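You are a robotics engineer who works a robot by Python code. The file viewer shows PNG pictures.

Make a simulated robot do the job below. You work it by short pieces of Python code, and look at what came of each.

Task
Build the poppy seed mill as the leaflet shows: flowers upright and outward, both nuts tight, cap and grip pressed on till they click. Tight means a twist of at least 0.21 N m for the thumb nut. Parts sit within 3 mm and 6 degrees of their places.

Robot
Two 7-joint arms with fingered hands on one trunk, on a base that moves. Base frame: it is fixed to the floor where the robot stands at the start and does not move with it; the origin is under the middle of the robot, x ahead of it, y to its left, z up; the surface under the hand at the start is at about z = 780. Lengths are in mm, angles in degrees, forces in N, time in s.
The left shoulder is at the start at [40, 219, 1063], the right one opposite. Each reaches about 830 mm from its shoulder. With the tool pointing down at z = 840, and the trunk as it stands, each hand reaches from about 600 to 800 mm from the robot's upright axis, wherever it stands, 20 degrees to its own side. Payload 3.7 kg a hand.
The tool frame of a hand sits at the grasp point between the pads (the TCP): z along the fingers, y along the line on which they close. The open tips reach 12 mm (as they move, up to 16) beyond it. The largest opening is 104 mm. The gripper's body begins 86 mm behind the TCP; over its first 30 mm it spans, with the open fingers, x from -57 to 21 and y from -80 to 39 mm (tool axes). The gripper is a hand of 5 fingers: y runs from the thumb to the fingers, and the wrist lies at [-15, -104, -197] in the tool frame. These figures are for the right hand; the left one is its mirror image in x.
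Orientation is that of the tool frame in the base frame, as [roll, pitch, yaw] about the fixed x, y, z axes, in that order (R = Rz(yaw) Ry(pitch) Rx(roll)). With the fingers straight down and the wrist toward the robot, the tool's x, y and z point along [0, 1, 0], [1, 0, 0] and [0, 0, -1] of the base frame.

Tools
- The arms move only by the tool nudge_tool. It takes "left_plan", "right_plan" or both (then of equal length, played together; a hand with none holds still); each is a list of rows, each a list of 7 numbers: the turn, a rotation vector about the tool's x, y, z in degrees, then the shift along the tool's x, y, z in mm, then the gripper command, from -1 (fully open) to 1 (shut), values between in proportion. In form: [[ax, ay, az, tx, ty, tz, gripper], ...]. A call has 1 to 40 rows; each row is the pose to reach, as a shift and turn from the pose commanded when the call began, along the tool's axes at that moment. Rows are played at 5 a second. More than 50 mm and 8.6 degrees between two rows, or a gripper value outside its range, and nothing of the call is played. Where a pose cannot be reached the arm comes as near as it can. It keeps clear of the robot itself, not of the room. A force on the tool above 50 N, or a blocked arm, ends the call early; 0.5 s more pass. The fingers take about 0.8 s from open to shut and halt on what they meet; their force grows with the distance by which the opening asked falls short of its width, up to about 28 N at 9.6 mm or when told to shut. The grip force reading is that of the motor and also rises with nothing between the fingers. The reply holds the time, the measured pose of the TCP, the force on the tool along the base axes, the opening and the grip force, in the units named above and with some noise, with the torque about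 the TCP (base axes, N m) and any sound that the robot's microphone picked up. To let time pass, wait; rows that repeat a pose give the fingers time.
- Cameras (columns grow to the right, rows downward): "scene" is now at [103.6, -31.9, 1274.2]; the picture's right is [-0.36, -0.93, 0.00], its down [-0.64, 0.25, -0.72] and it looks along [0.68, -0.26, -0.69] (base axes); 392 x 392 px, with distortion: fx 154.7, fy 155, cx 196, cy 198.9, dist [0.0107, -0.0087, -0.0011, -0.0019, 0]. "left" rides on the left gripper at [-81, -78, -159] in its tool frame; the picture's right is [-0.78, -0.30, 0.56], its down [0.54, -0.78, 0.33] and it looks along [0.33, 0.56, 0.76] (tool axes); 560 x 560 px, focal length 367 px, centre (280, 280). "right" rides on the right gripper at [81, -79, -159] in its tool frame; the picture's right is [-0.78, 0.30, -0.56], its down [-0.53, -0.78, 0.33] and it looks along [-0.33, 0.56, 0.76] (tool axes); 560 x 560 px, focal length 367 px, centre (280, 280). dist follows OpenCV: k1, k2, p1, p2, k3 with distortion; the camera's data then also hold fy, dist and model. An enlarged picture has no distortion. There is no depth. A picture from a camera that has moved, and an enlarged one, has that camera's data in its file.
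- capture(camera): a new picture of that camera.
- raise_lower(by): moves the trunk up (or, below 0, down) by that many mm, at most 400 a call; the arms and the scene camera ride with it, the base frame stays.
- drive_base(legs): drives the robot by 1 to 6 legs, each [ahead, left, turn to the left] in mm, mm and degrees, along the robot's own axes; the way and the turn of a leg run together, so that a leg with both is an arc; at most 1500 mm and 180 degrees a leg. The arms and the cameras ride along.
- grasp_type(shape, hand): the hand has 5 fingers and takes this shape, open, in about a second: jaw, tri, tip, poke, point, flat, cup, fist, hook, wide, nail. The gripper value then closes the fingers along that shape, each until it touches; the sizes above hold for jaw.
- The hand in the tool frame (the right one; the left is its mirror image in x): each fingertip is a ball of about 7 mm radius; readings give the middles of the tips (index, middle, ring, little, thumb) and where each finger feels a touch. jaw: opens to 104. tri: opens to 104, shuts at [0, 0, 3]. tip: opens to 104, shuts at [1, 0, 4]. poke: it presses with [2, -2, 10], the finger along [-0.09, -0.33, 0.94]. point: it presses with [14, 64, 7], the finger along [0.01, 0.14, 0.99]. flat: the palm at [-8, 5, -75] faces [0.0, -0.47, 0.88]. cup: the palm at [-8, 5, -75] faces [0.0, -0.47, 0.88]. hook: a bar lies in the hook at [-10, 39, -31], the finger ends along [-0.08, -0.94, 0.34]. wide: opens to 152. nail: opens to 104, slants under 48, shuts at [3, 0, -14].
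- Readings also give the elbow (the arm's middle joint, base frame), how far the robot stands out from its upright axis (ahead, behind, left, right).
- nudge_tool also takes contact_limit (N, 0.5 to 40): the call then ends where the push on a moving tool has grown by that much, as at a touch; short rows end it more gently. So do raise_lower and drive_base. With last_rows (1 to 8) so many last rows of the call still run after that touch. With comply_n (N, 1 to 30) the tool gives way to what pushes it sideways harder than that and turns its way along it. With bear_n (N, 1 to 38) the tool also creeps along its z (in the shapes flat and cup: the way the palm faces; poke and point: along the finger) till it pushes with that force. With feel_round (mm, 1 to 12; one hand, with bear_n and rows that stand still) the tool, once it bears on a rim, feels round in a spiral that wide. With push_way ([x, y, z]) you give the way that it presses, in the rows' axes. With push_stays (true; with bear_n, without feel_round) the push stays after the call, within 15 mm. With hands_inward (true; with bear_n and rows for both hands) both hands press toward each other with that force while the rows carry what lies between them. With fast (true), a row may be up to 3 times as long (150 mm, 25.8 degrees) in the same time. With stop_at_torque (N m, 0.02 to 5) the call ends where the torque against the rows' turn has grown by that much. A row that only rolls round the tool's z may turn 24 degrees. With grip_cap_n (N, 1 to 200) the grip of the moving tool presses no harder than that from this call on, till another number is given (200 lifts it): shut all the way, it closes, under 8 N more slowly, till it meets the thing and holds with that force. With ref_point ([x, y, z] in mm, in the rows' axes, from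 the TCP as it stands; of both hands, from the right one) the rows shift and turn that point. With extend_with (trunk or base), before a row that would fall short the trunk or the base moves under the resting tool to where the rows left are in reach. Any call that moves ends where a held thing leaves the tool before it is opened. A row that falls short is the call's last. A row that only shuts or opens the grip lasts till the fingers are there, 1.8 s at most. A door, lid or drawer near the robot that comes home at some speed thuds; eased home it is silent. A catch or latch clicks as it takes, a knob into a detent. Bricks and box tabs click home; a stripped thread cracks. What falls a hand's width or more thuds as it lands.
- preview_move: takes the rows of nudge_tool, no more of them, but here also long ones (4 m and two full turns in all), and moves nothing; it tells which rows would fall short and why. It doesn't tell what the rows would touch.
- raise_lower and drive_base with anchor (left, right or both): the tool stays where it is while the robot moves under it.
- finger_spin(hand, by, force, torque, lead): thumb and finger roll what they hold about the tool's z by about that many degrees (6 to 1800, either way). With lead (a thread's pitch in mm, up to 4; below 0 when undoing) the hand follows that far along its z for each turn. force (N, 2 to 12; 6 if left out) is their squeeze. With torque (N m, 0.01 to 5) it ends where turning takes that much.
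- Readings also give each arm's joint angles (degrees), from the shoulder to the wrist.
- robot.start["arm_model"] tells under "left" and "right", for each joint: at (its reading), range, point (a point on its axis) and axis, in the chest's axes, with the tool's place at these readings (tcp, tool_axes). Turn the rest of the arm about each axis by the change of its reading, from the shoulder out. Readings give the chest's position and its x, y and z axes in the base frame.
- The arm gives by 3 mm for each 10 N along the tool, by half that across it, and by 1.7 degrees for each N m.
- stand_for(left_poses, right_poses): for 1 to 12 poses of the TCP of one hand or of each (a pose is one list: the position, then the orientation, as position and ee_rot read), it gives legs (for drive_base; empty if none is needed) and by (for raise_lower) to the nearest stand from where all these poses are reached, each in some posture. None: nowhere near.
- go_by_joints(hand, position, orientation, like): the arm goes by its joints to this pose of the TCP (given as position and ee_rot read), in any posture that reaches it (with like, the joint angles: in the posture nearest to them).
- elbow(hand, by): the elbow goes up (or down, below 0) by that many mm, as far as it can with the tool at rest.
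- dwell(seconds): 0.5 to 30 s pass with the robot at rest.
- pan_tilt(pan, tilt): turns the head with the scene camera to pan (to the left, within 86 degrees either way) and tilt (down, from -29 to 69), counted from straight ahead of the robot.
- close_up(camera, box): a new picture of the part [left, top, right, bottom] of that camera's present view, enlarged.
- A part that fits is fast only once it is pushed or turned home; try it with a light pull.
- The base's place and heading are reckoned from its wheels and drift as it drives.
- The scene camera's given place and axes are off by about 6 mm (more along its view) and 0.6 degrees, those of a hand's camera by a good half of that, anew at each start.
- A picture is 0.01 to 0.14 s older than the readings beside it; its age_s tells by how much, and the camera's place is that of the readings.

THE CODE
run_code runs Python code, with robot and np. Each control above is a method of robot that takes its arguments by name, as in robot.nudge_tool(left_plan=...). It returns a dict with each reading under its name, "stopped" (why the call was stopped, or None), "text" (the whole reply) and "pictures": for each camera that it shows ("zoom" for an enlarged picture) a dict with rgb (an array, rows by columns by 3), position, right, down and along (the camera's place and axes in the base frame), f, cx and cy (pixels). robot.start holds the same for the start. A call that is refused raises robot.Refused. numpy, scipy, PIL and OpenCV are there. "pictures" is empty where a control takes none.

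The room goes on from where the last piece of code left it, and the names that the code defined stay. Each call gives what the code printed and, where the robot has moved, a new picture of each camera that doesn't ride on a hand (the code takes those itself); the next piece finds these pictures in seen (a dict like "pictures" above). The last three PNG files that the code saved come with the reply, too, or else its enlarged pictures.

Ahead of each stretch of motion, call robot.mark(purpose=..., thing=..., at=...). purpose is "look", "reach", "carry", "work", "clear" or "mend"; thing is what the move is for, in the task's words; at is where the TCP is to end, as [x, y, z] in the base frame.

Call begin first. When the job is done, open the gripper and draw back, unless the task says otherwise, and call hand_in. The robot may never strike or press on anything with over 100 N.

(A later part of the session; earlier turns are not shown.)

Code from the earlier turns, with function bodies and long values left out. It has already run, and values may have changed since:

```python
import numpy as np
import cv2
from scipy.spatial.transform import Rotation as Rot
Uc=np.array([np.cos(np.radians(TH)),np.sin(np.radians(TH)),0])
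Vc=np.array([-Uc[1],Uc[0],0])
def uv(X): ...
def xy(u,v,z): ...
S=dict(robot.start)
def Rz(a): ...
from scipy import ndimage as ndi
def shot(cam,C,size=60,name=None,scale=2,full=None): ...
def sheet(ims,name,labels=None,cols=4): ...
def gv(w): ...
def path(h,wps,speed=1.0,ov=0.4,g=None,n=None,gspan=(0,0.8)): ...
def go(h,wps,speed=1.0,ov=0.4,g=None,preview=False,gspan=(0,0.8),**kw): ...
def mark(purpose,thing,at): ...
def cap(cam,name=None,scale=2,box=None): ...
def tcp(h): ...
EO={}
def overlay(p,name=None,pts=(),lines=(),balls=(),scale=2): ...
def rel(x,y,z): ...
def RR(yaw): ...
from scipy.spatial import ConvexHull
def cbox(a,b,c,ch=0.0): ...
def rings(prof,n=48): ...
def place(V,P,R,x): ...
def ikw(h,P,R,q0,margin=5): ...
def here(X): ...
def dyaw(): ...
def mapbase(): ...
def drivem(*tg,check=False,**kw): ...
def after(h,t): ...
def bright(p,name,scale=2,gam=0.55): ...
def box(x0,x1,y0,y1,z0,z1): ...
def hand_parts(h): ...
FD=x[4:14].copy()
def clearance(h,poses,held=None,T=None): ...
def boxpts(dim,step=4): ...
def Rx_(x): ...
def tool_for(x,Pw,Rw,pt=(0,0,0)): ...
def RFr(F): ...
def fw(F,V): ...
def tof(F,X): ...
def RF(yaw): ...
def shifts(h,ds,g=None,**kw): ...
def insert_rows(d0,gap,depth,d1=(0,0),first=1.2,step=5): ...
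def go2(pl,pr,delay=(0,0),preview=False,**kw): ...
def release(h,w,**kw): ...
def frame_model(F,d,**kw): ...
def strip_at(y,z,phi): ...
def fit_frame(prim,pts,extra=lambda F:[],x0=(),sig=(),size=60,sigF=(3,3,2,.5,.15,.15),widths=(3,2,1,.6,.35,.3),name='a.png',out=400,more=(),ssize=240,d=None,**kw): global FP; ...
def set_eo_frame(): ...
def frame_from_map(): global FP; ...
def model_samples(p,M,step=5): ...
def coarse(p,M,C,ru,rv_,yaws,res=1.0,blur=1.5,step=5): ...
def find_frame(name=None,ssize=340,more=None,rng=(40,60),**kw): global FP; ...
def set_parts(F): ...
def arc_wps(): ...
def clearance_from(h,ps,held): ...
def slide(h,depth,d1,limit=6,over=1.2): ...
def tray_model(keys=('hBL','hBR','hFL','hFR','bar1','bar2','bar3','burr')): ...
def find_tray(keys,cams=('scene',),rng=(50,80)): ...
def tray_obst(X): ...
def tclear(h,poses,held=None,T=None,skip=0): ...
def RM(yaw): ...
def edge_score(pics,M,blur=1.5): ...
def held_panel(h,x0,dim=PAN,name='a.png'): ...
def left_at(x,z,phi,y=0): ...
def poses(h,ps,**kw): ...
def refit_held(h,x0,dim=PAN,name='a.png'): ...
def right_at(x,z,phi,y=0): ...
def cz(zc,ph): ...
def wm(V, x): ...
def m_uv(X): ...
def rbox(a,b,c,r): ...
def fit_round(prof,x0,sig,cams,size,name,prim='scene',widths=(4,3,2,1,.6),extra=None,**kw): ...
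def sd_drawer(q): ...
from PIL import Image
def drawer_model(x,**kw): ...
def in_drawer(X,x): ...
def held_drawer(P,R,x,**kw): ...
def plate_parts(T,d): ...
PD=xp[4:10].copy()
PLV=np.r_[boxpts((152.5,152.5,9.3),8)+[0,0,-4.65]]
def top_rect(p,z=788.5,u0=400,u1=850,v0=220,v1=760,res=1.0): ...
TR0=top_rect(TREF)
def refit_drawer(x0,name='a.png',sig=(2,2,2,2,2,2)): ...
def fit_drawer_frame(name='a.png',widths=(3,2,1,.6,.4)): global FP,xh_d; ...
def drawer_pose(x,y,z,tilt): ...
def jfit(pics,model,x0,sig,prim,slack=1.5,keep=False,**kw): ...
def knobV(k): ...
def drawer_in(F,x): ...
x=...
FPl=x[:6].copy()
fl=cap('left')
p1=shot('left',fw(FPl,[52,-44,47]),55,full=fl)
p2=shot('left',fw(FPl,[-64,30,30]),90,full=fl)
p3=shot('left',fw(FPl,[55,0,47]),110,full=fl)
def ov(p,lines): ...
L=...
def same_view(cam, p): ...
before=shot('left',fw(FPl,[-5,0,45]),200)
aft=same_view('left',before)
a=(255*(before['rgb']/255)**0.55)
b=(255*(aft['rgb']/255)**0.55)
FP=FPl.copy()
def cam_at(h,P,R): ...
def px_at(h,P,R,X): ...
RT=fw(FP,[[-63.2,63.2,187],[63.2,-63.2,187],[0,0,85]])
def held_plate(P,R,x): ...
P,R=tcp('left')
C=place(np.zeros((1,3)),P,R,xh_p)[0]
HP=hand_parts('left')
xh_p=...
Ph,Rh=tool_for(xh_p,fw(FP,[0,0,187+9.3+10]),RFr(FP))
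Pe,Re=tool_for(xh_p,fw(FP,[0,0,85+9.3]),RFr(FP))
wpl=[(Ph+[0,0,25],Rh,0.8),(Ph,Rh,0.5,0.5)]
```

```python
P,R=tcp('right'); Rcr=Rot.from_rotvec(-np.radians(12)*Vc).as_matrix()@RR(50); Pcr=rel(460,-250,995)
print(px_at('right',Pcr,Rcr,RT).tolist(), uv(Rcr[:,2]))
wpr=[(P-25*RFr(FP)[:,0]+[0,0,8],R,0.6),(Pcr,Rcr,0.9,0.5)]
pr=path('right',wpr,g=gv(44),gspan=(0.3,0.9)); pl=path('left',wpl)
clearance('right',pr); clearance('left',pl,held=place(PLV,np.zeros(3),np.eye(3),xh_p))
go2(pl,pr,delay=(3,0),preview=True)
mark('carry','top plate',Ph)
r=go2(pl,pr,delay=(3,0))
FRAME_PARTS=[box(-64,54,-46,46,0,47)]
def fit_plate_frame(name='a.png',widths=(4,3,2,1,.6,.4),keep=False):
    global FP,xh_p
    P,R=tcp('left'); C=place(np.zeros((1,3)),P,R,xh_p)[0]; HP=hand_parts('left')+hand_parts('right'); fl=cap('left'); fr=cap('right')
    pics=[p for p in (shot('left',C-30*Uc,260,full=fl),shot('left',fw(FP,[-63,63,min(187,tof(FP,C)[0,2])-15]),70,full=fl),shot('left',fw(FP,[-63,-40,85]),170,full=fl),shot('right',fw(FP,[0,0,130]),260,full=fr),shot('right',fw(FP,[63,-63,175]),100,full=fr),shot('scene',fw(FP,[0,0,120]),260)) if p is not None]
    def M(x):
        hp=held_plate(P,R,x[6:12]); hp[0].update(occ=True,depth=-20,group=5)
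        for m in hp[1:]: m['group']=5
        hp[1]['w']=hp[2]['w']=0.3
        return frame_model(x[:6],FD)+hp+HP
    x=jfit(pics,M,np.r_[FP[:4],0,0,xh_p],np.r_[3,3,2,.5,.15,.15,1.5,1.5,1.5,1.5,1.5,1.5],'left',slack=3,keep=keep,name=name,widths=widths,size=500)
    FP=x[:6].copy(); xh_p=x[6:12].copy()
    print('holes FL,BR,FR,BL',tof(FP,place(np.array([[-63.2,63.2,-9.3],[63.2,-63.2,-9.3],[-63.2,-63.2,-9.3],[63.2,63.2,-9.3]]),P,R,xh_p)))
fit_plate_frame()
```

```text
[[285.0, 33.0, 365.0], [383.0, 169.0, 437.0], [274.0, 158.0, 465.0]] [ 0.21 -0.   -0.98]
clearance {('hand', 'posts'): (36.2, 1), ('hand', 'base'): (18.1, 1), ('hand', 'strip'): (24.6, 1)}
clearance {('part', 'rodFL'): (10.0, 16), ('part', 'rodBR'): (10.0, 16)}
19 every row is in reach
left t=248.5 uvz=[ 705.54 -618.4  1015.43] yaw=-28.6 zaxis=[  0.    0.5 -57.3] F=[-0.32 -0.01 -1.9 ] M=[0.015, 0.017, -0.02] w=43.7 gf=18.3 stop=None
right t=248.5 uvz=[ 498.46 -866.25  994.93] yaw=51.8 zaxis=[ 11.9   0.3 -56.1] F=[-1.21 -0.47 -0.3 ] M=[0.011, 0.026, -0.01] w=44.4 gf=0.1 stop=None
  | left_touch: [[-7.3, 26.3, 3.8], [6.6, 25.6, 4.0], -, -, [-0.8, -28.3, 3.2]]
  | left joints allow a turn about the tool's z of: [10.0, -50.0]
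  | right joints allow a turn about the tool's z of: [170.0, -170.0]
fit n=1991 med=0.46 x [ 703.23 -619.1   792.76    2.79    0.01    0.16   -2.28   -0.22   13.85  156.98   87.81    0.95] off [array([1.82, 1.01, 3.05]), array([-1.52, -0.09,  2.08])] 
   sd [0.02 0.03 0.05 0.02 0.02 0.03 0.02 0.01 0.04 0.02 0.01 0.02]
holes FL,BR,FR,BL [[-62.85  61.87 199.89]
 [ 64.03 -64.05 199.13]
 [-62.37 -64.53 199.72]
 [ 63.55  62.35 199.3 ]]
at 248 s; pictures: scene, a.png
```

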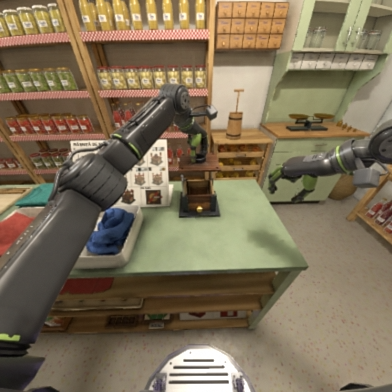

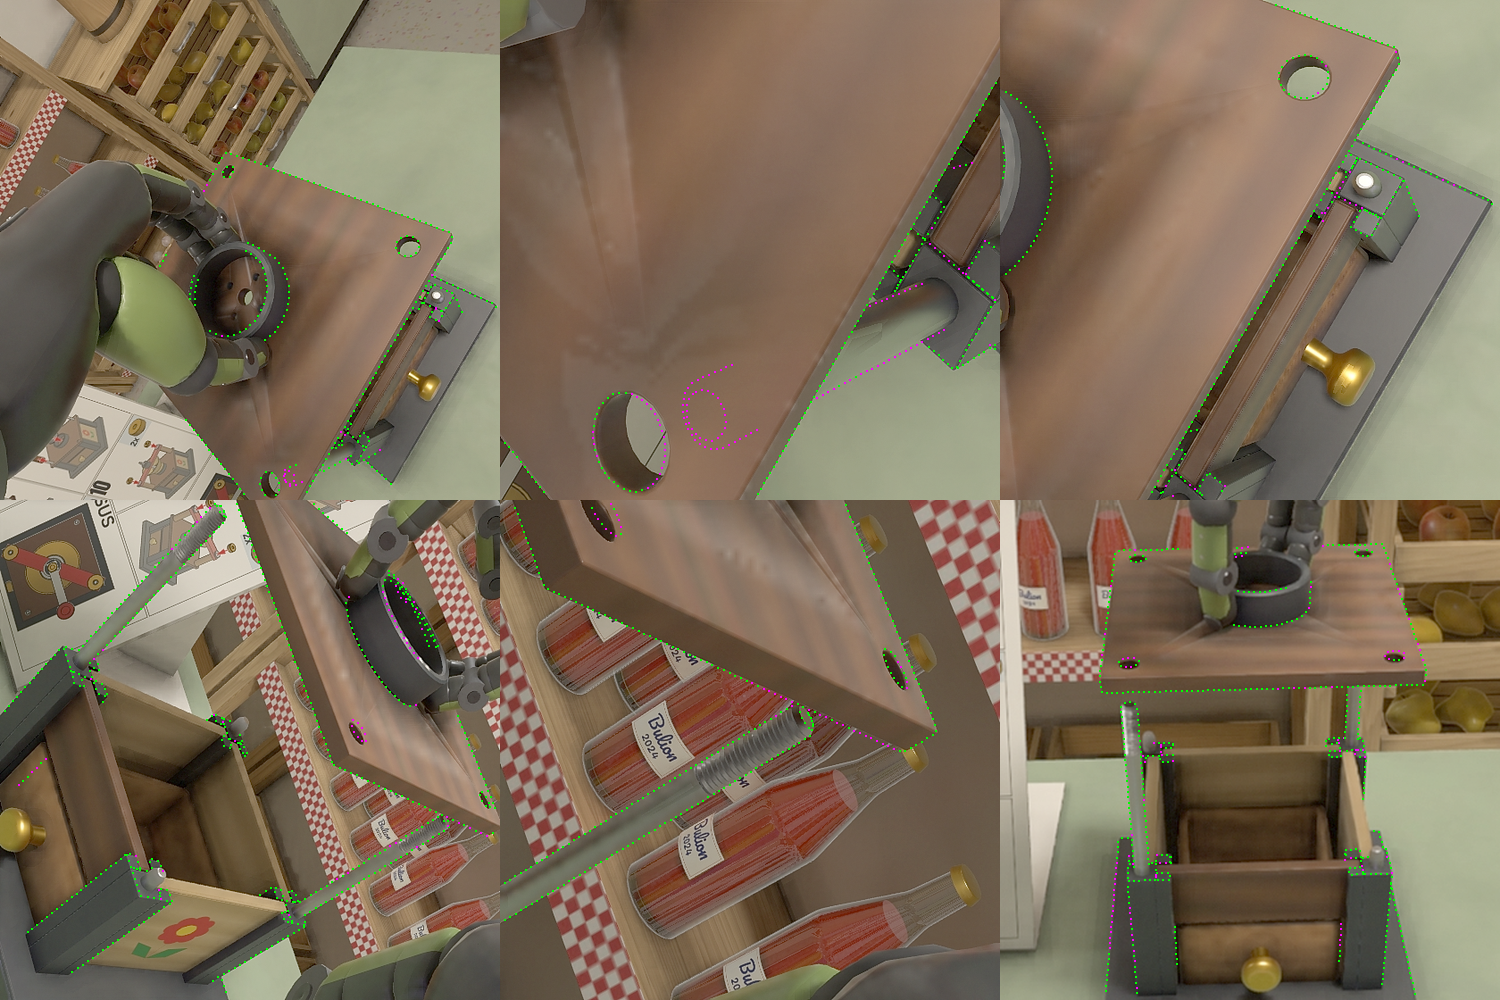

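```python
def plate_pose(z,dx=0,dy=0,tilt=0,yaw=0):
    # z: underside of the plate; tilt>0 lowers the front-left corner
    Rw=RFr(FP)@Rot.from_rotvec(-np.radians(tilt)*np.array([1,1,0])/np.sqrt(2)).as_matrix()@Rz(yaw)
    return tool_for(xh_p,fw(FP,[dx,dy,z]),Rw,(0,0,-9.3))
mark('carry','top plate',plate_pose(85)[0])
r=poses('left',[plate_pose(196,0.3,-0.5),plate_pose(192),plate_pose(189.5)],contact_limit=3)
fit_plate_frame(keep=True,widths=(2,1,.6,.4))
```

```text
left t=249.6 uvz=[ 702.03 -615.89 1005.52] yaw=-28.6 zaxis=[  0.    0.6 -57.3] F=[ 0.55 -0.32 -1.9 ] M=[-0.002, -0.022, -0.01] w=43.7 gf=18.2 stop=None
  | left_touch: [[-7.0, 26.8, 4.3], [6.6, 24.8, 4.4], -, -, [-1.6, -27.9, 3.2]]
  | left joints allow a turn about the tool's z of: [20.0, -50.0]
fit n=1883 med=0.49 x [ 701.33 -618.28  793.21    2.71   -0.03    0.18   -2.35   -0.3    13.7   156.85   87.84    0.96] off [array([4.11, 0.2 , 2.44]), array([ 0.48, -1.09,  1.25])] 
   sd [0.03 0.03 0.06 0.02 0.02 0.03 0.02 0.01 0.04 0.03 0.02 0.03]
holes FL,BR,FR,BL [[-64.42  63.61 189.62]
 [ 62.34 -62.42 188.93]
 [-64.06 -62.79 189.32]
 [ 61.97  63.98 189.23]]
at 250 s; pictures: scene, a.png
```

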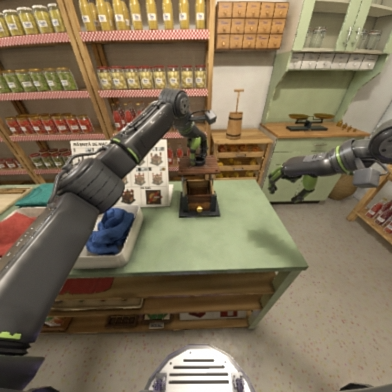

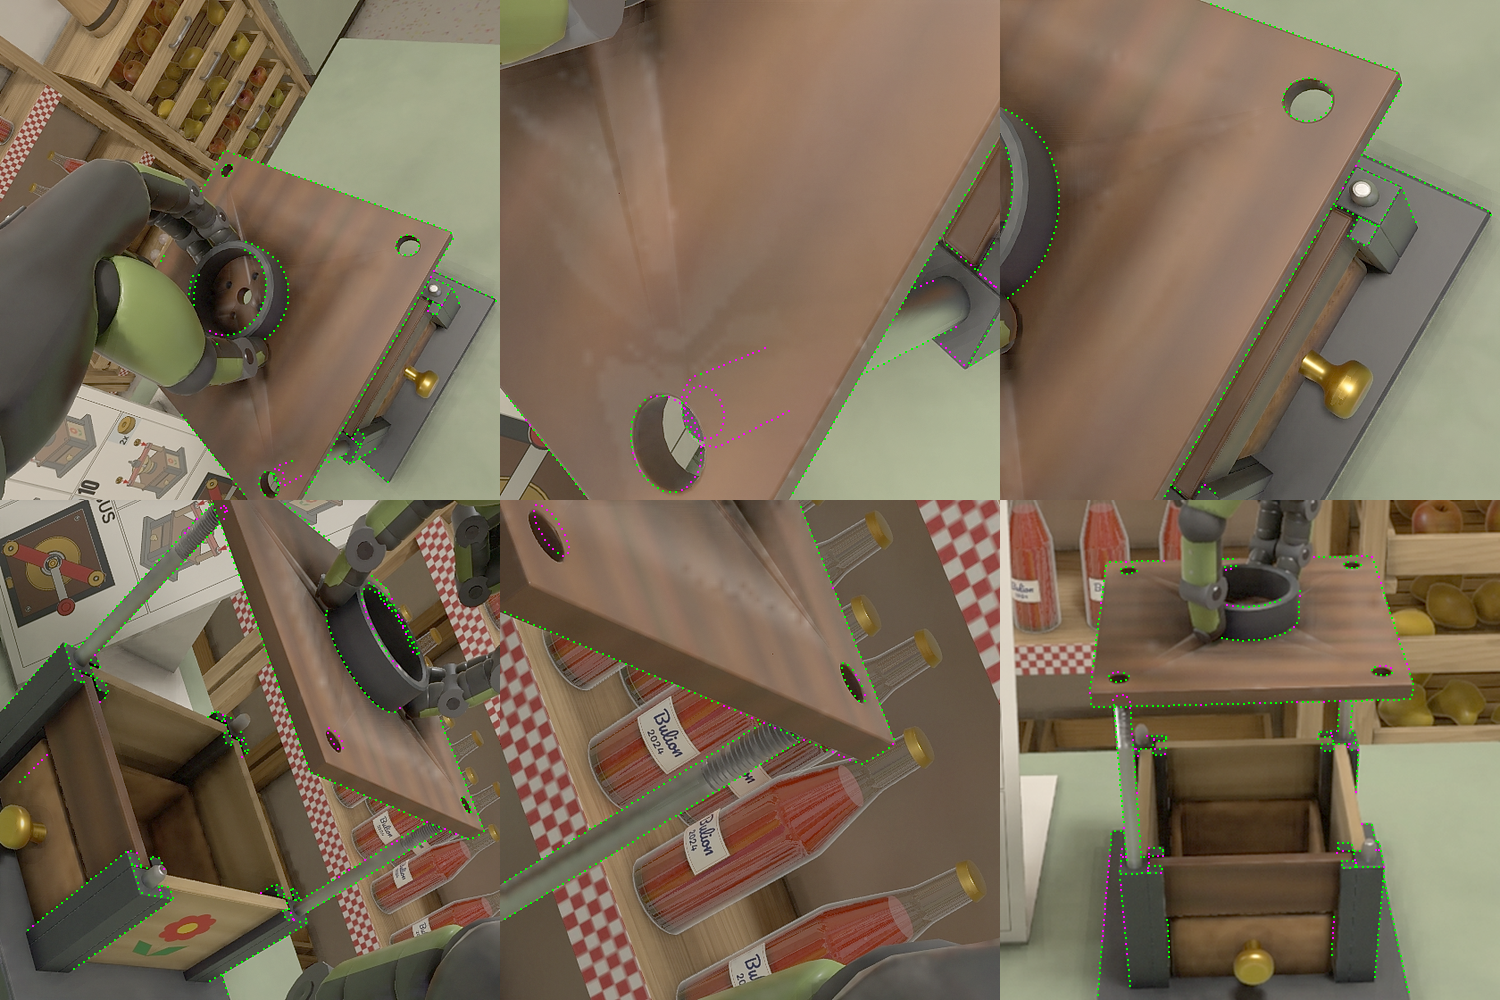

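```python
r=poses('left',[plate_pose(189),plate_pose(188.2),plate_pose(187),plate_pose(185.5),plate_pose(184),plate_pose(182)],contact_limit=2.5)
fit_plate_frame(keep=True,widths=(3,2,1,.6,.4))
```

```text
left t=251.3 uvz=[ 703.5  -617.55  998.01] yaw=-29.1 zaxis=[  0.5   0.7 -57.3] F=[-0.63 -0.03 -2.1 ] M=[-0.009, -0.004, 0.02] w=43.7 gf=18.0 stop=None
  | left_touch: [[-7.6, 25.6, 4.7], [6.8, 24.7, 3.6], -, -, [-0.8, -27.4, 2.6]]
  | left joints allow a turn about the tool's z of: [20.0, -60.0]
fit n=1930 med=0.47 x [ 702.92 -619.76  793.44    2.68   -0.01    0.17   -2.32   -0.26   13.68  156.96   87.56    0.98] off [array([2.4 , 1.76, 2.34]), array([-0.41,  0.47,  0.99])] 
   sd [0.03 0.03 0.06 0.02 0.02 0.02 0.02 0.01 0.04 0.02 0.02 0.03]
holes FL,BR,FR,BL [[-63.98  63.81 181.38]
 [ 62.18 -62.83 181.74]
 [-64.22 -62.59 181.14]
 [ 62.41  63.57 181.98]]
at 251 s; pictures: scene, a.png
```

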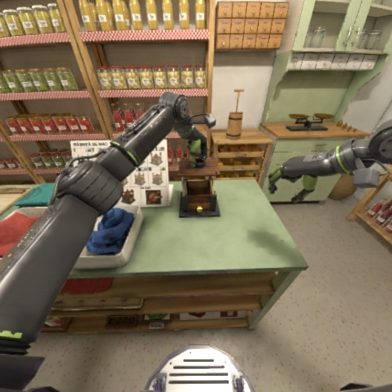

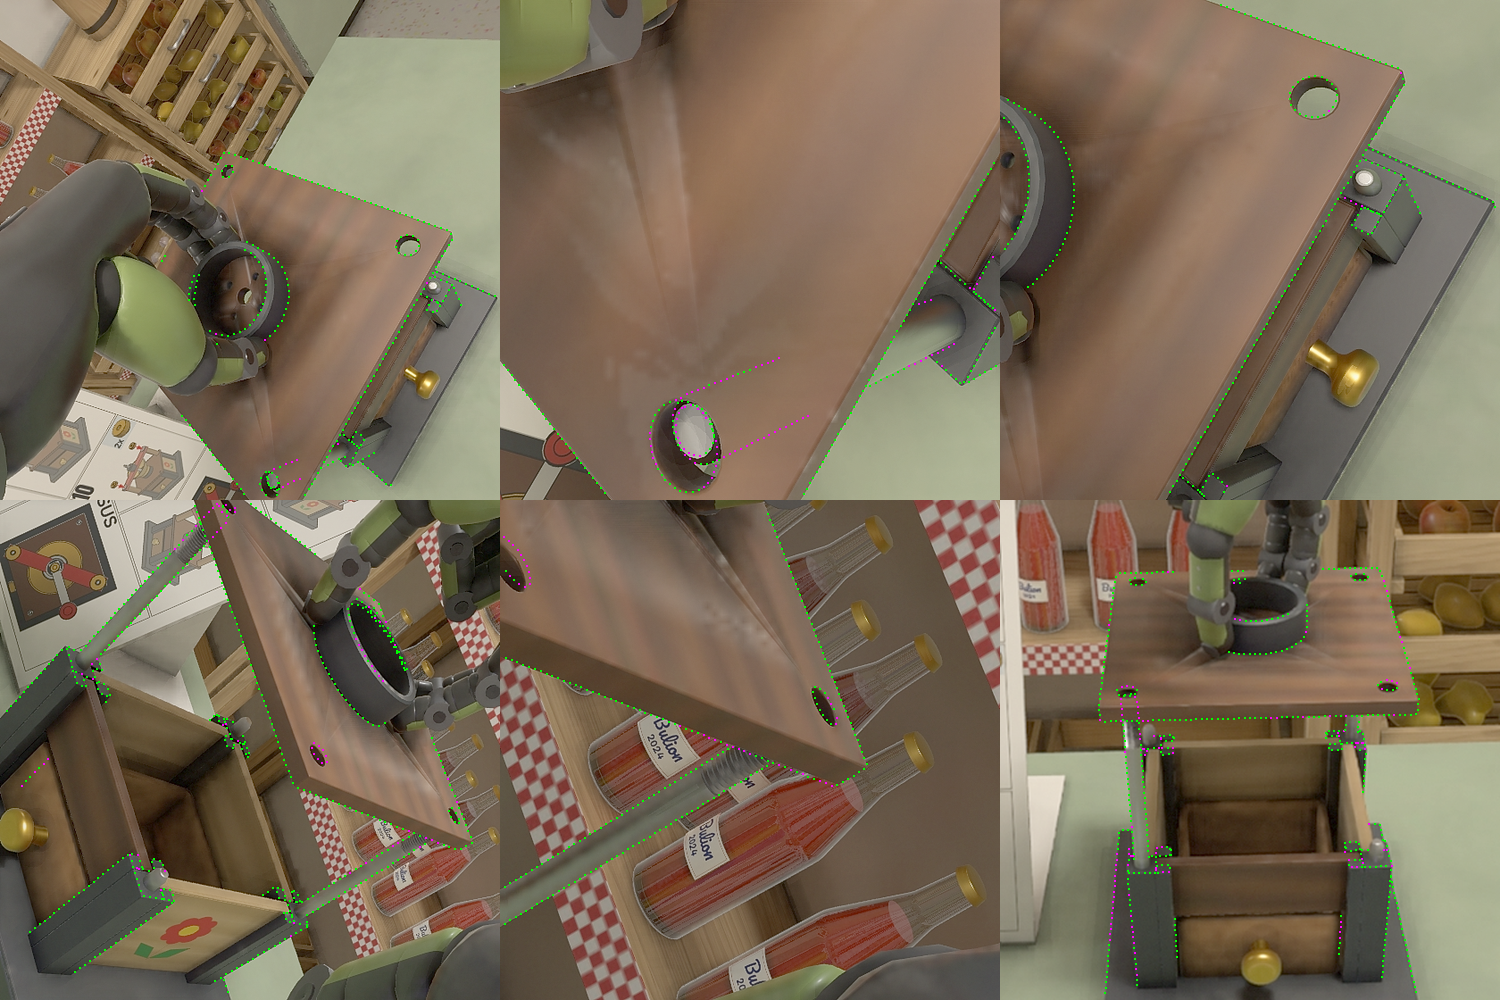

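```python
r=slide('left',96.5,(0.8,-0.5),limit=6,over=1.6)
fit_plate_frame(keep=True,widths=(4,3,2,1,.6,.4))
```

```text
left t=256.0 uvz=[ 704.12 -618.04  900.88] yaw=-29.2 zaxis=[  0.4   0.6 -57.3] F=[0.21 0.29 0.8 ] M=[0.026, 0.042, 0.01] w=43.7 gf=17.8 stop=None
  | left_touch: [[-8.2, 26.3, 3.9], [7.1, 24.9, 4.2], -, -, [-1.6, -28.1, 2.9]]
  | left joints allow a turn about the tool's z of: [30.0, -70.0]
went [  0.62  -0.49 -97.13]
fit n=1722 med=0.38 x [ 702.81 -619.4   794.29    2.64   -0.01    0.21   -2.58   -0.44   13.38  157.13   87.3     1.33] off [array([2.63, 1.41, 1.59]), array([0.36, 0.2 , 0.33])] 
   sd [0.02 0.03 0.05 0.03 0.02 0.03 0.02 0.01 0.04 0.03 0.02 0.05]
holes FL,BR,FR,BL [[-63.55  62.6   83.8 ]
 [ 62.99 -63.65  83.94]
 [-63.41 -63.8   83.84]
 [ 62.85  62.75  83.91]]
at 256 s; pictures: scene, a.png
```

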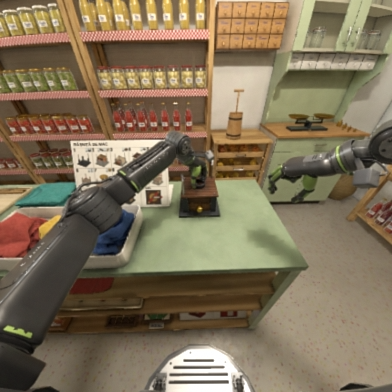

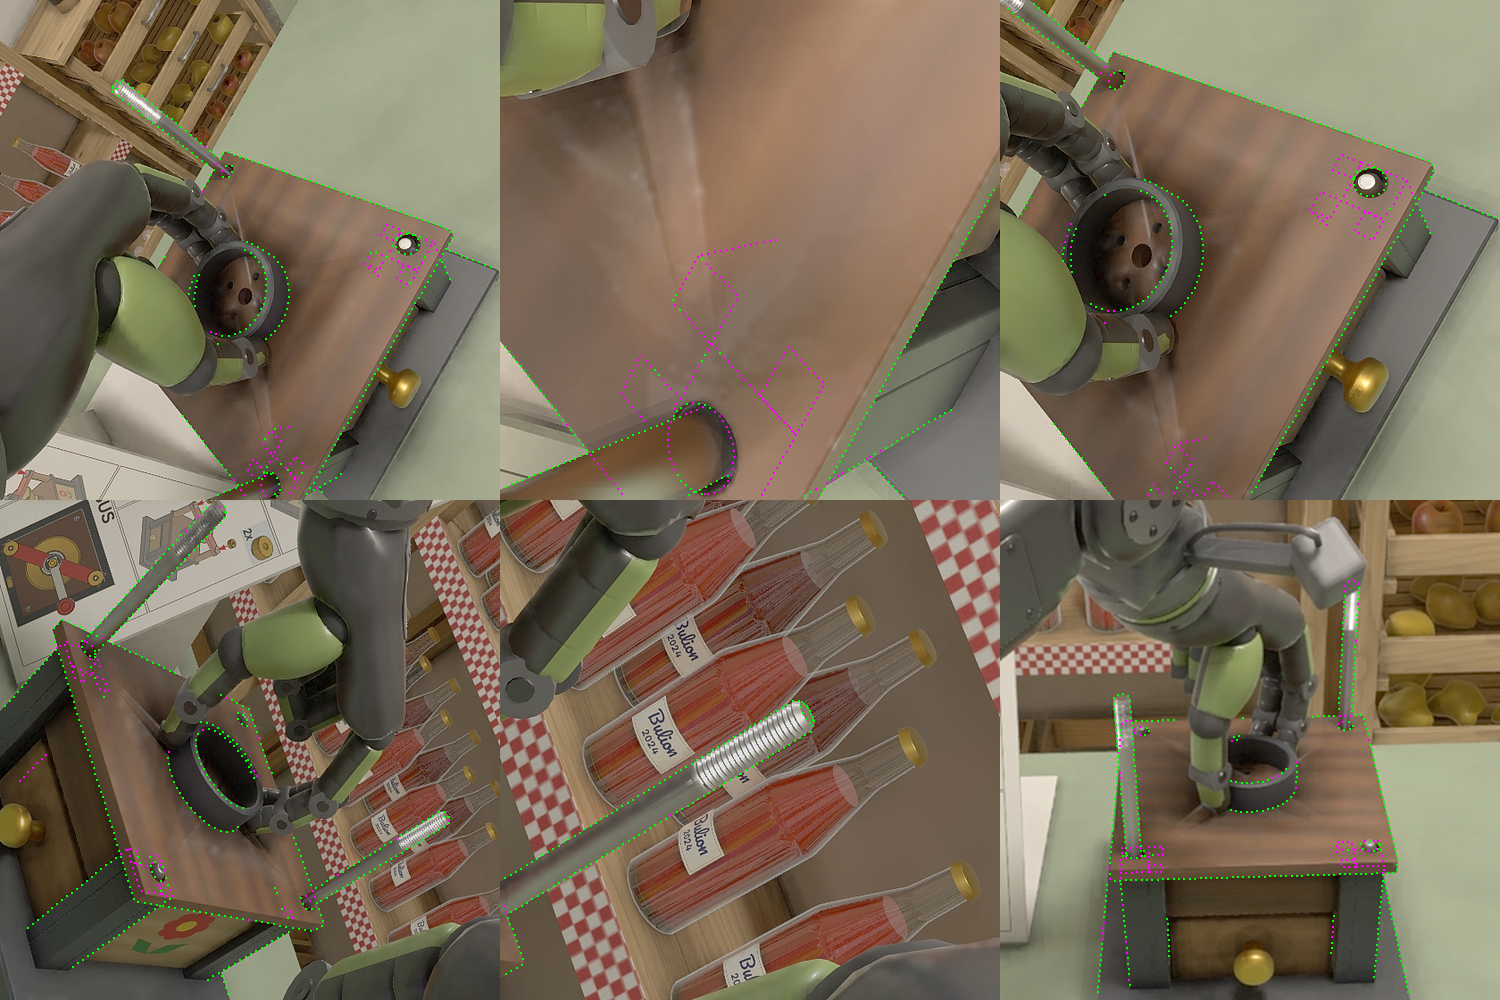

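```python
P,R=tcp('left'); Pcl=rel(490,250,1040)
release('left',68,thing='top plate')
wpl=[(P+[0,0,125],R,0.9),(Pcl,RR(-20),0.9,0.3)]
clearance('left',path('left',wpl))
mark('clear','top plate',Pcl)
r=go('left',wpl,g=gv(44),gspan=(0.4,0.9))
ZP=93.6  # plate top in the frame
bright(shot('left',fw(FP,[0,0,90]),300),'b.png',1.4); bright(shot('scene',fw(FP,[0,0,90]),280),'a.png',2)
```

```text
left t=257.3 uvz=[ 705.1  -618.16  898.2 ] yaw=-29.2 zaxis=[  0.5   0.6 -57.3] F=[ 0.29 -0.21  0.2 ] M=[0.019, 0.007, 0.0] w=67.4 gf=0.1 stop=None
  | left_mean force: [0.0, -0.14, 0.74]
  | right_mean force: [-0.04, 0.24, -0.16]
  | left joints allow a turn about the tool's z of: [30.0, -70.0]
clearance {('hand', 'rodFL'): (14.7, 2), ('hand', 'rodBR'): (19.5, 1), ('hand', 'posts'): (23.1, 1), ('hand', 'strip'): (20.8, 1), ('hand', 'rear'): (16.5, 1), ('hand', 'leftp'): (30.1, 1), ('hand', 'rightp'): (25.8, 1)}
left t=261.8 uvz=[ 514.05 -364.   1038.11] yaw=-18.7 zaxis=[  0.   -0.1 -57.3] F=[ 0.1  -0.82  0.7 ] M=[-0.008, -0.035, -0.03] w=43.6 gf=0.0 stop=None
  | left joints allow a turn about the tool's z of: [100.0, -150.0]
at 262 s; pictures: scene, b.png, a.png
```

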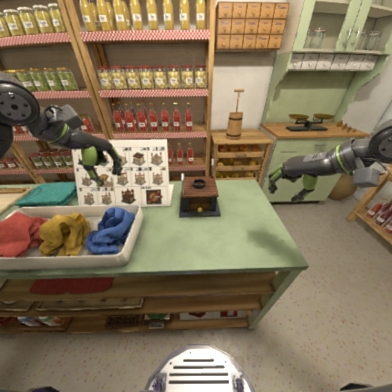

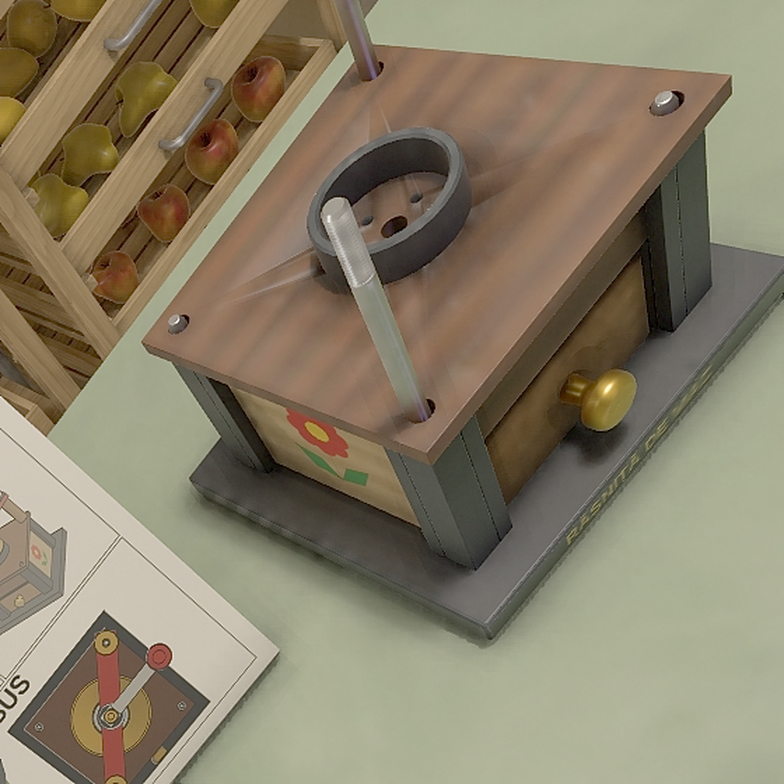

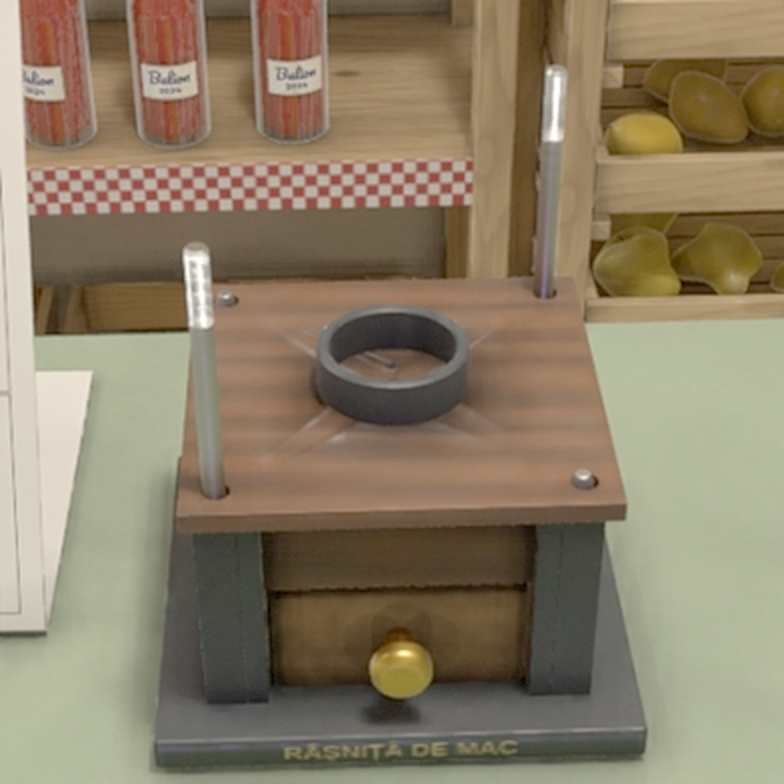

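```python
fs=cap('scene')
p=cap('scene',None,1,[72,135,172,235]); bright(p,'a.png',3.2,0.9)
fl=cap('left'); bright(fl,'b.png',1.5,0.8)
fr=cap('right'); bright(fr,'c.png',1.5,0.8)
```

```text
at 262 s; pictures: a.png, b.png, c.png
```

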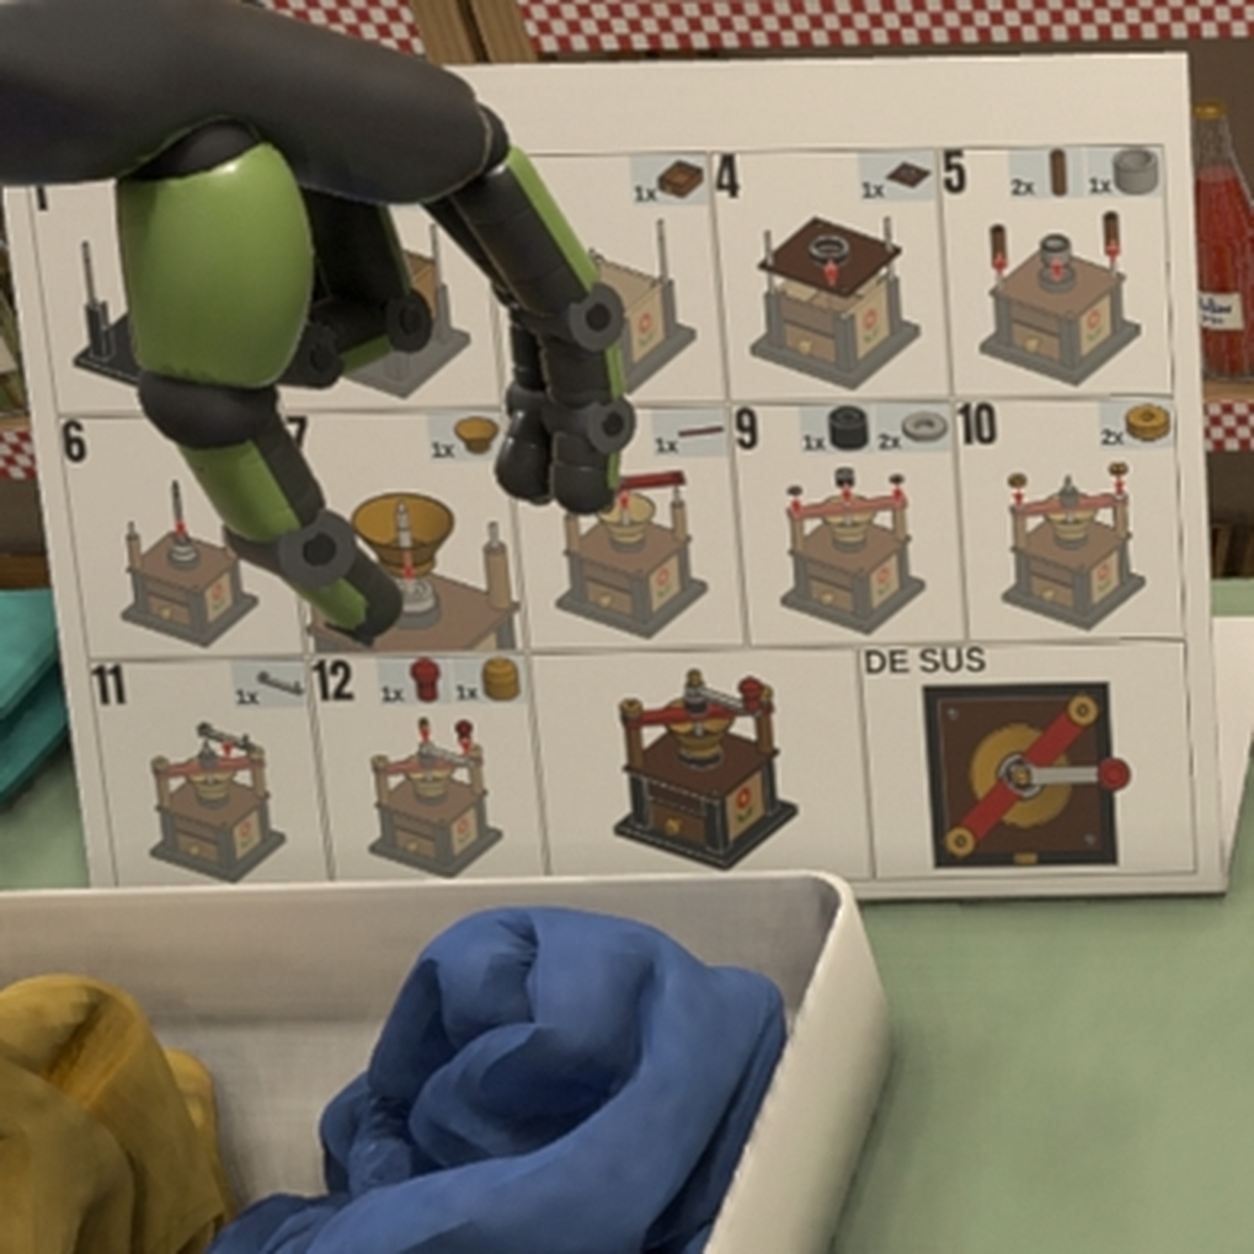

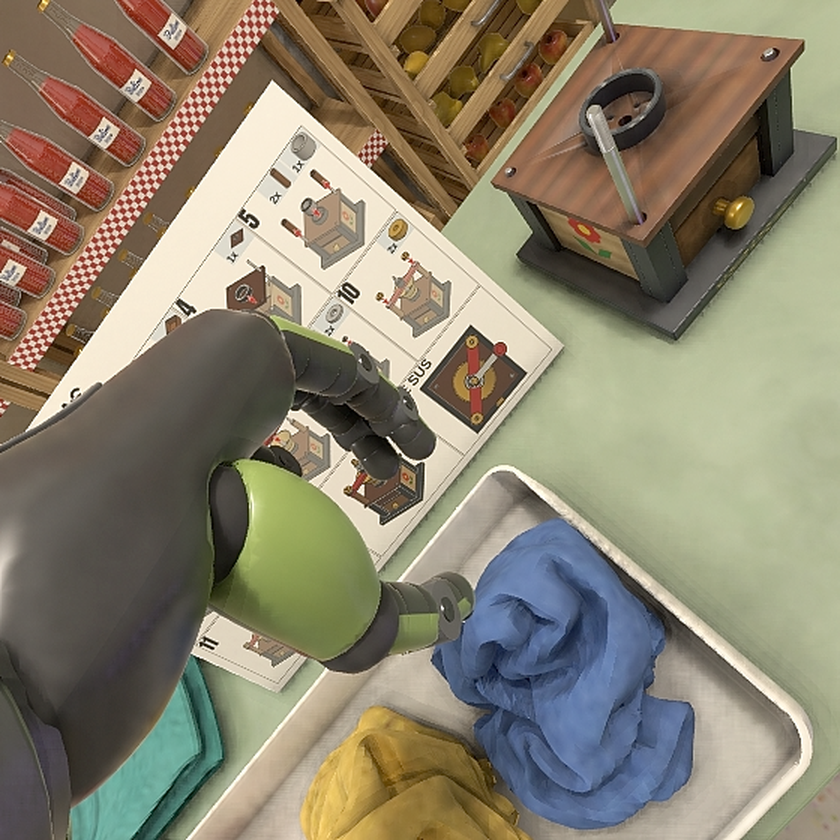

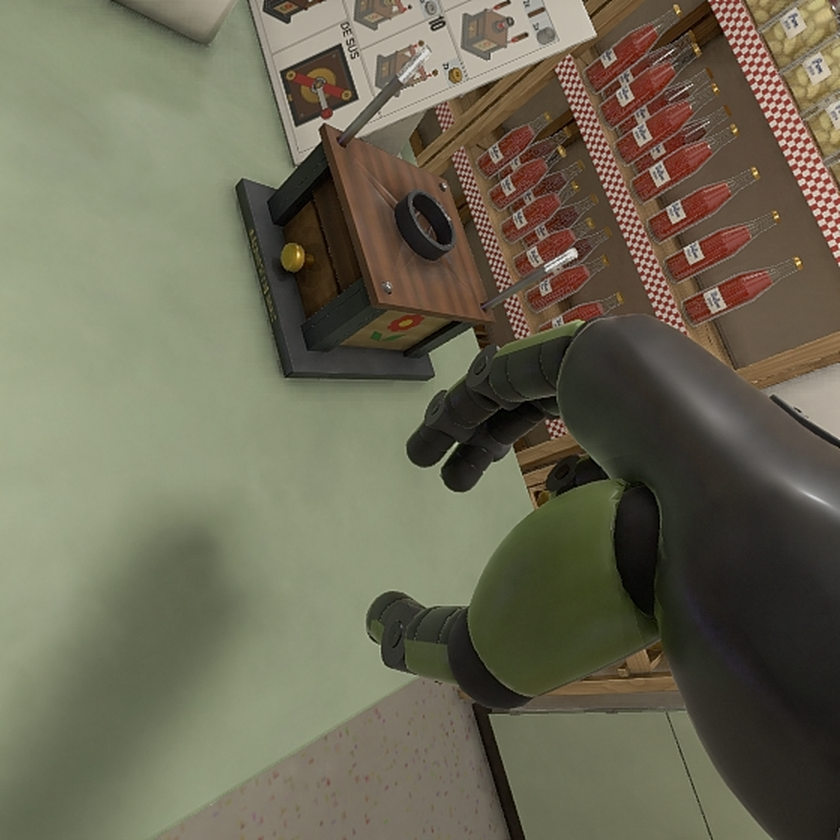

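```python
def ray_blocked(X,C,E,shrink=0.5):
    d=C-X; num=-(X@E[:,:3].T+E[:,3]+shrink); den=d@E[:,:3].T
    with np.errstate(divide='ignore',invalid='ignore'): t=num/den
    lo=np.where(den<-1e-9,t,-np.inf).max(1); hi=np.where(den>1e-9,t,np.inf).min(1); par=((np.abs(den)<=1e-9)&(num<0)).any(1)
    return (np.maximum(lo,0)<np.minimum(hi,1))&~par
def solidify(M):
    cache={}
    def E(i):
        if i not in cache: cache[i]=np.unique(np.round(ConvexHull(M[i]['V']).equations,5),axis=0)
        return cache[i]
    sol=[i for i,m in enumerate(M) if m.get('solid')]
    for i,m in enumerate(M):
        if m.get('nofit'): continue
        def ok(X,p,i=i,old=m.get('ok'),g=m.get('grp')):
            k=np.ones(len(X),bool) if old is None else old(X,p)
            C=p['position']
            for j in sol:
                if j!=i and (g is None or M[j].get('grp')!=g): k=k&~ray_blocked(X,C,E(j),M[j].get('shrink',0.4))
            return k
        m['ok']=ok
    return M
PLO=np.array([0,0,93.6])
def lathe(T,prof,n=32,**kw): return dict(V=T(rings(prof,n)),kind='loop' if len(prof)==1 else 'hull',solid=len(prof)>1,**kw)
MILL={}
def mill(F,plo=None):
    plo=PLO if plo is None else plo; T=lambda V: fw(F,np.array(V,float)+plo)
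    M=frame_model(F,FD)
    M+=[dict(V=T(cbox(PD[0],PD[0],PD[1],0.8)+[0,0,-PD[1]/2]),solid=True),dict(V=fw(F,cbox(128,128,84)+[0,0,42]),solid=True,nofit=True)]
    M+=[lathe(T,[(PD[2],0),(PD[2],PD[4]-0.7),(PD[2]-0.7,PD[4])],grp='ring',w=0.6)]
    for k,f in MILL.items(): M+=f(F)
    return M
def all_pics(C,size,cams=('left','right','scene')): return [p for p in (shot(c,C,size) for c in cams) if p is not None]
HP=hand_parts('left')+hand_parts('right'); pics=all_pics(fw(FP,[0,0,90]),270)
x=jfit(pics,lambda x:solidify(mill(x[:6],x[6:9])+HP),np.r_[FP[:4],0,0,PLO],np.r_[3,3,2,.5,.15,.15,1,1,1],'left',slack=3,name='a.png',widths=(4,3,2,1,.6,.4),size=520)
```

```text
fit n=1134 med=0.38 x [ 702.87 -619.94  791.8     2.64    0.01    0.15   -0.19   -0.69   93.32] off [array([2.52, 3.14, 3.63]), array([0.51, 0.78, 2.54])] 
   sd [0.12 0.09 0.13 0.02 0.02 0.02 0.06 0.04 0.1 ]
at 262 s; pictures: a.png
```

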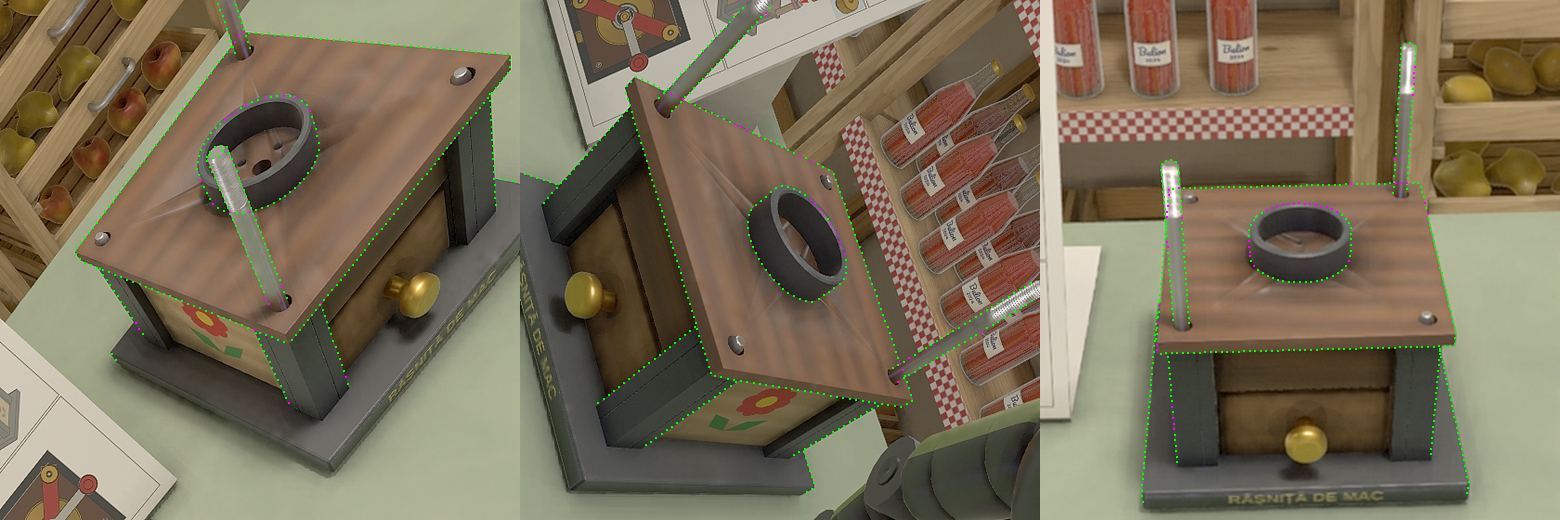

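```python
FP=x[:6].copy(); PLO=x[6:9].copy()
print(S['left_joint angles'],S['right_joint angles'])
print({h:[j['range'] for j in robot.start['arm_model'][h]['joints']] if 'joints' in robot.start['arm_model'][h] else robot.start['arm_model'][h].keys() for h in ('left','right')})
def reach_from(h,stand,u,v,z,yaw,dz=0,q0=None):
    d=Rz(-stand[2])@np.array([u-stand[0],v-stand[1],0]); Q,e,pts=ikw(h,rel(d[0],d[1],z-dz),RR(yaw-stand[2]),S[h+'_joint angles'] if q0 is None else q0)
    return np.round(Q).tolist(),np.round(e,1)
for st in ((10,516,0),(-40,516,0)):
    print(st,reach_from('left',st,455,652,842,-25),reach_from('right',st,463,381,842,25))
for st in ((35,-550,8),(10,-550,8),(10,-550,0)):
    print(st,reach_from('left',st,616,-589,1045,-35),reach_from('right',st,743,-715,1045,10))
Image.new('RGB',(8,8)).save('t.png')
```

```text
[89.6, 54.9, -50.6, 103.3, 81.7, -94.7, 24.8] [72.9, 65.9, -41.9, 113.3, 92.3, -77.2, -7.4]
{'left': dict_keys(['at', 'range', 'point', 'axis', 'slides', 'tcp', 'tool_axes']), 'right': dict_keys(['at', 'range', 'point', 'axis', 'slides', 'tcp', 'tool_axes'])}
(10, 516, 0) ([66.0, 51.0, -64.0, 126.0, 57.0, -78.0, 45.0], np.float64(0.0)) ([63.0, 49.0, -60.0, 124.0, 55.0, -80.0, 42.0], np.float64(0.0))
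(-40, 516, 0) ([68.0, 47.0, -64.0, 114.0, 58.0, -75.0, 38.0], np.float64(0.0)) ([65.0, 45.0, -60.0, 112.0, 56.0, -77.0, 36.0], np.float64(0.0))
(35, -550, 8) ([100.0, -5.0, -62.0, 54.0, 73.0, -82.0, 14.0], np.float64(0.0)) ([97.0, 27.0, -57.0, 50.0, 59.0, -86.0, 15.0], np.float64(0.0))
(10, -550, 8) ([102.0, -9.0, -62.0, 41.0, 73.0, -79.0, 7.0], np.float64(0.0)) ([100.0, 21.0, -57.0, 36.0, 59.0, -82.0, 8.0], np.float64(0.0))
(10, -550, 0) ([99.0, 4.0, -62.0, 56.0, 71.0, -83.0, 15.0], np.float64(0.0)) ([109.0, -3.0, -58.0, 7.0, 63.0, -70.0, -9.0], np.float64(72.6))
at 262 s; pictures: t.png
```

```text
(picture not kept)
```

```python
def feat_img(im):
    g=np.log(ndi.gaussian_filter(im.astype(np.float32).sum(2),1.0)+30); return g-ndi.gaussian_filter(g,5)
TMASK=np.zeros(TR0.shape[:2],np.float32)
for u0,u1,v0,v1 in [(428,462,420,442),(490,533,420,442),(428,445,355,376),(428,482,532,552),(428,482,492,512),(703,735,455,518),(408,430,260,690),(430,790,228,246),(700,790,735,752)]:
    TMASK[850-u1:850-u0,760-v1:760-v0]=1
TF0=feat_img(TR0)*TMASK
def find_tray2(name=None):
    p=shot('scene',here(xy(620,480,785)),760); ep=p['ep']
    for it,(m,yaws) in enumerate(((70,np.arange(-3,3.1,.5)),(4,np.arange(-.5,.51,.1)))):
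        best=(-1e9,); e0=EO[ep].copy()
        for y in yaws:
            c=xy(620,480,0)[:2]; Ry=Rz(y)[:2,:2]; EO[ep]=np.r_[Ry@(e0[:2]-c)+c,e0[2]+np.radians(y)]
            F=feat_img(top_rect(p,u0=400-m,u1=850+m,v0=220-m,v1=760+m)); sc=cv2.matchTemplate(np.clip(F,-.2,.2),np.clip(TF0,-.2,.2),cv2.TM_CCORR); i,j=np.unravel_index(sc.argmax(),sc.shape)
            if sc[i,j]>best[0]:
                di=dj=0
                if 0<i<2*m and 0<j<2*m: di=.5*(sc[i-1,j]-sc[i+1,j])/(sc[i-1,j]-2*sc[i,j]+sc[i+1,j]); dj=.5*(sc[i,j-1]-sc[i,j+1])/(sc[i,j-1]-2*sc[i,j]+sc[i,j+1])
                best=(sc[i,j],y,EO[ep].copy(),i+di-m,j+dj-m)
        EO[ep]=best[2]+np.r_[xy(best[3],best[4],0)[:2],0]; print('tray',round(best[0]/(np.clip(TF0,-.2,.2)**2).sum(),2),round(best[1],1),np.round(best[3:],1))
    print('base on map',mapbase())
    if name: Image.fromarray((top_rect(p)//2+TR0//2).astype(np.uint8)).resize((810,675)).save(name)
tg=(-15,516,0)
mark('reach','spacers',after('left',tg))
r=drivem(tg)
find_tray2('a.png')
```

```text
legs [[-38.8, 1141.2, 1.5]] umax 9
-> [-16.6  509.13   0.73] t 267.6 stopped None
tray 0.86 -1.0 [  6.1 -21.7]
tray 0.87 -0.1 [ 0.  -0.1]
base on map [ -9.84 499.59  -0.37]
at 268 s; pictures: scene, a.png
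```

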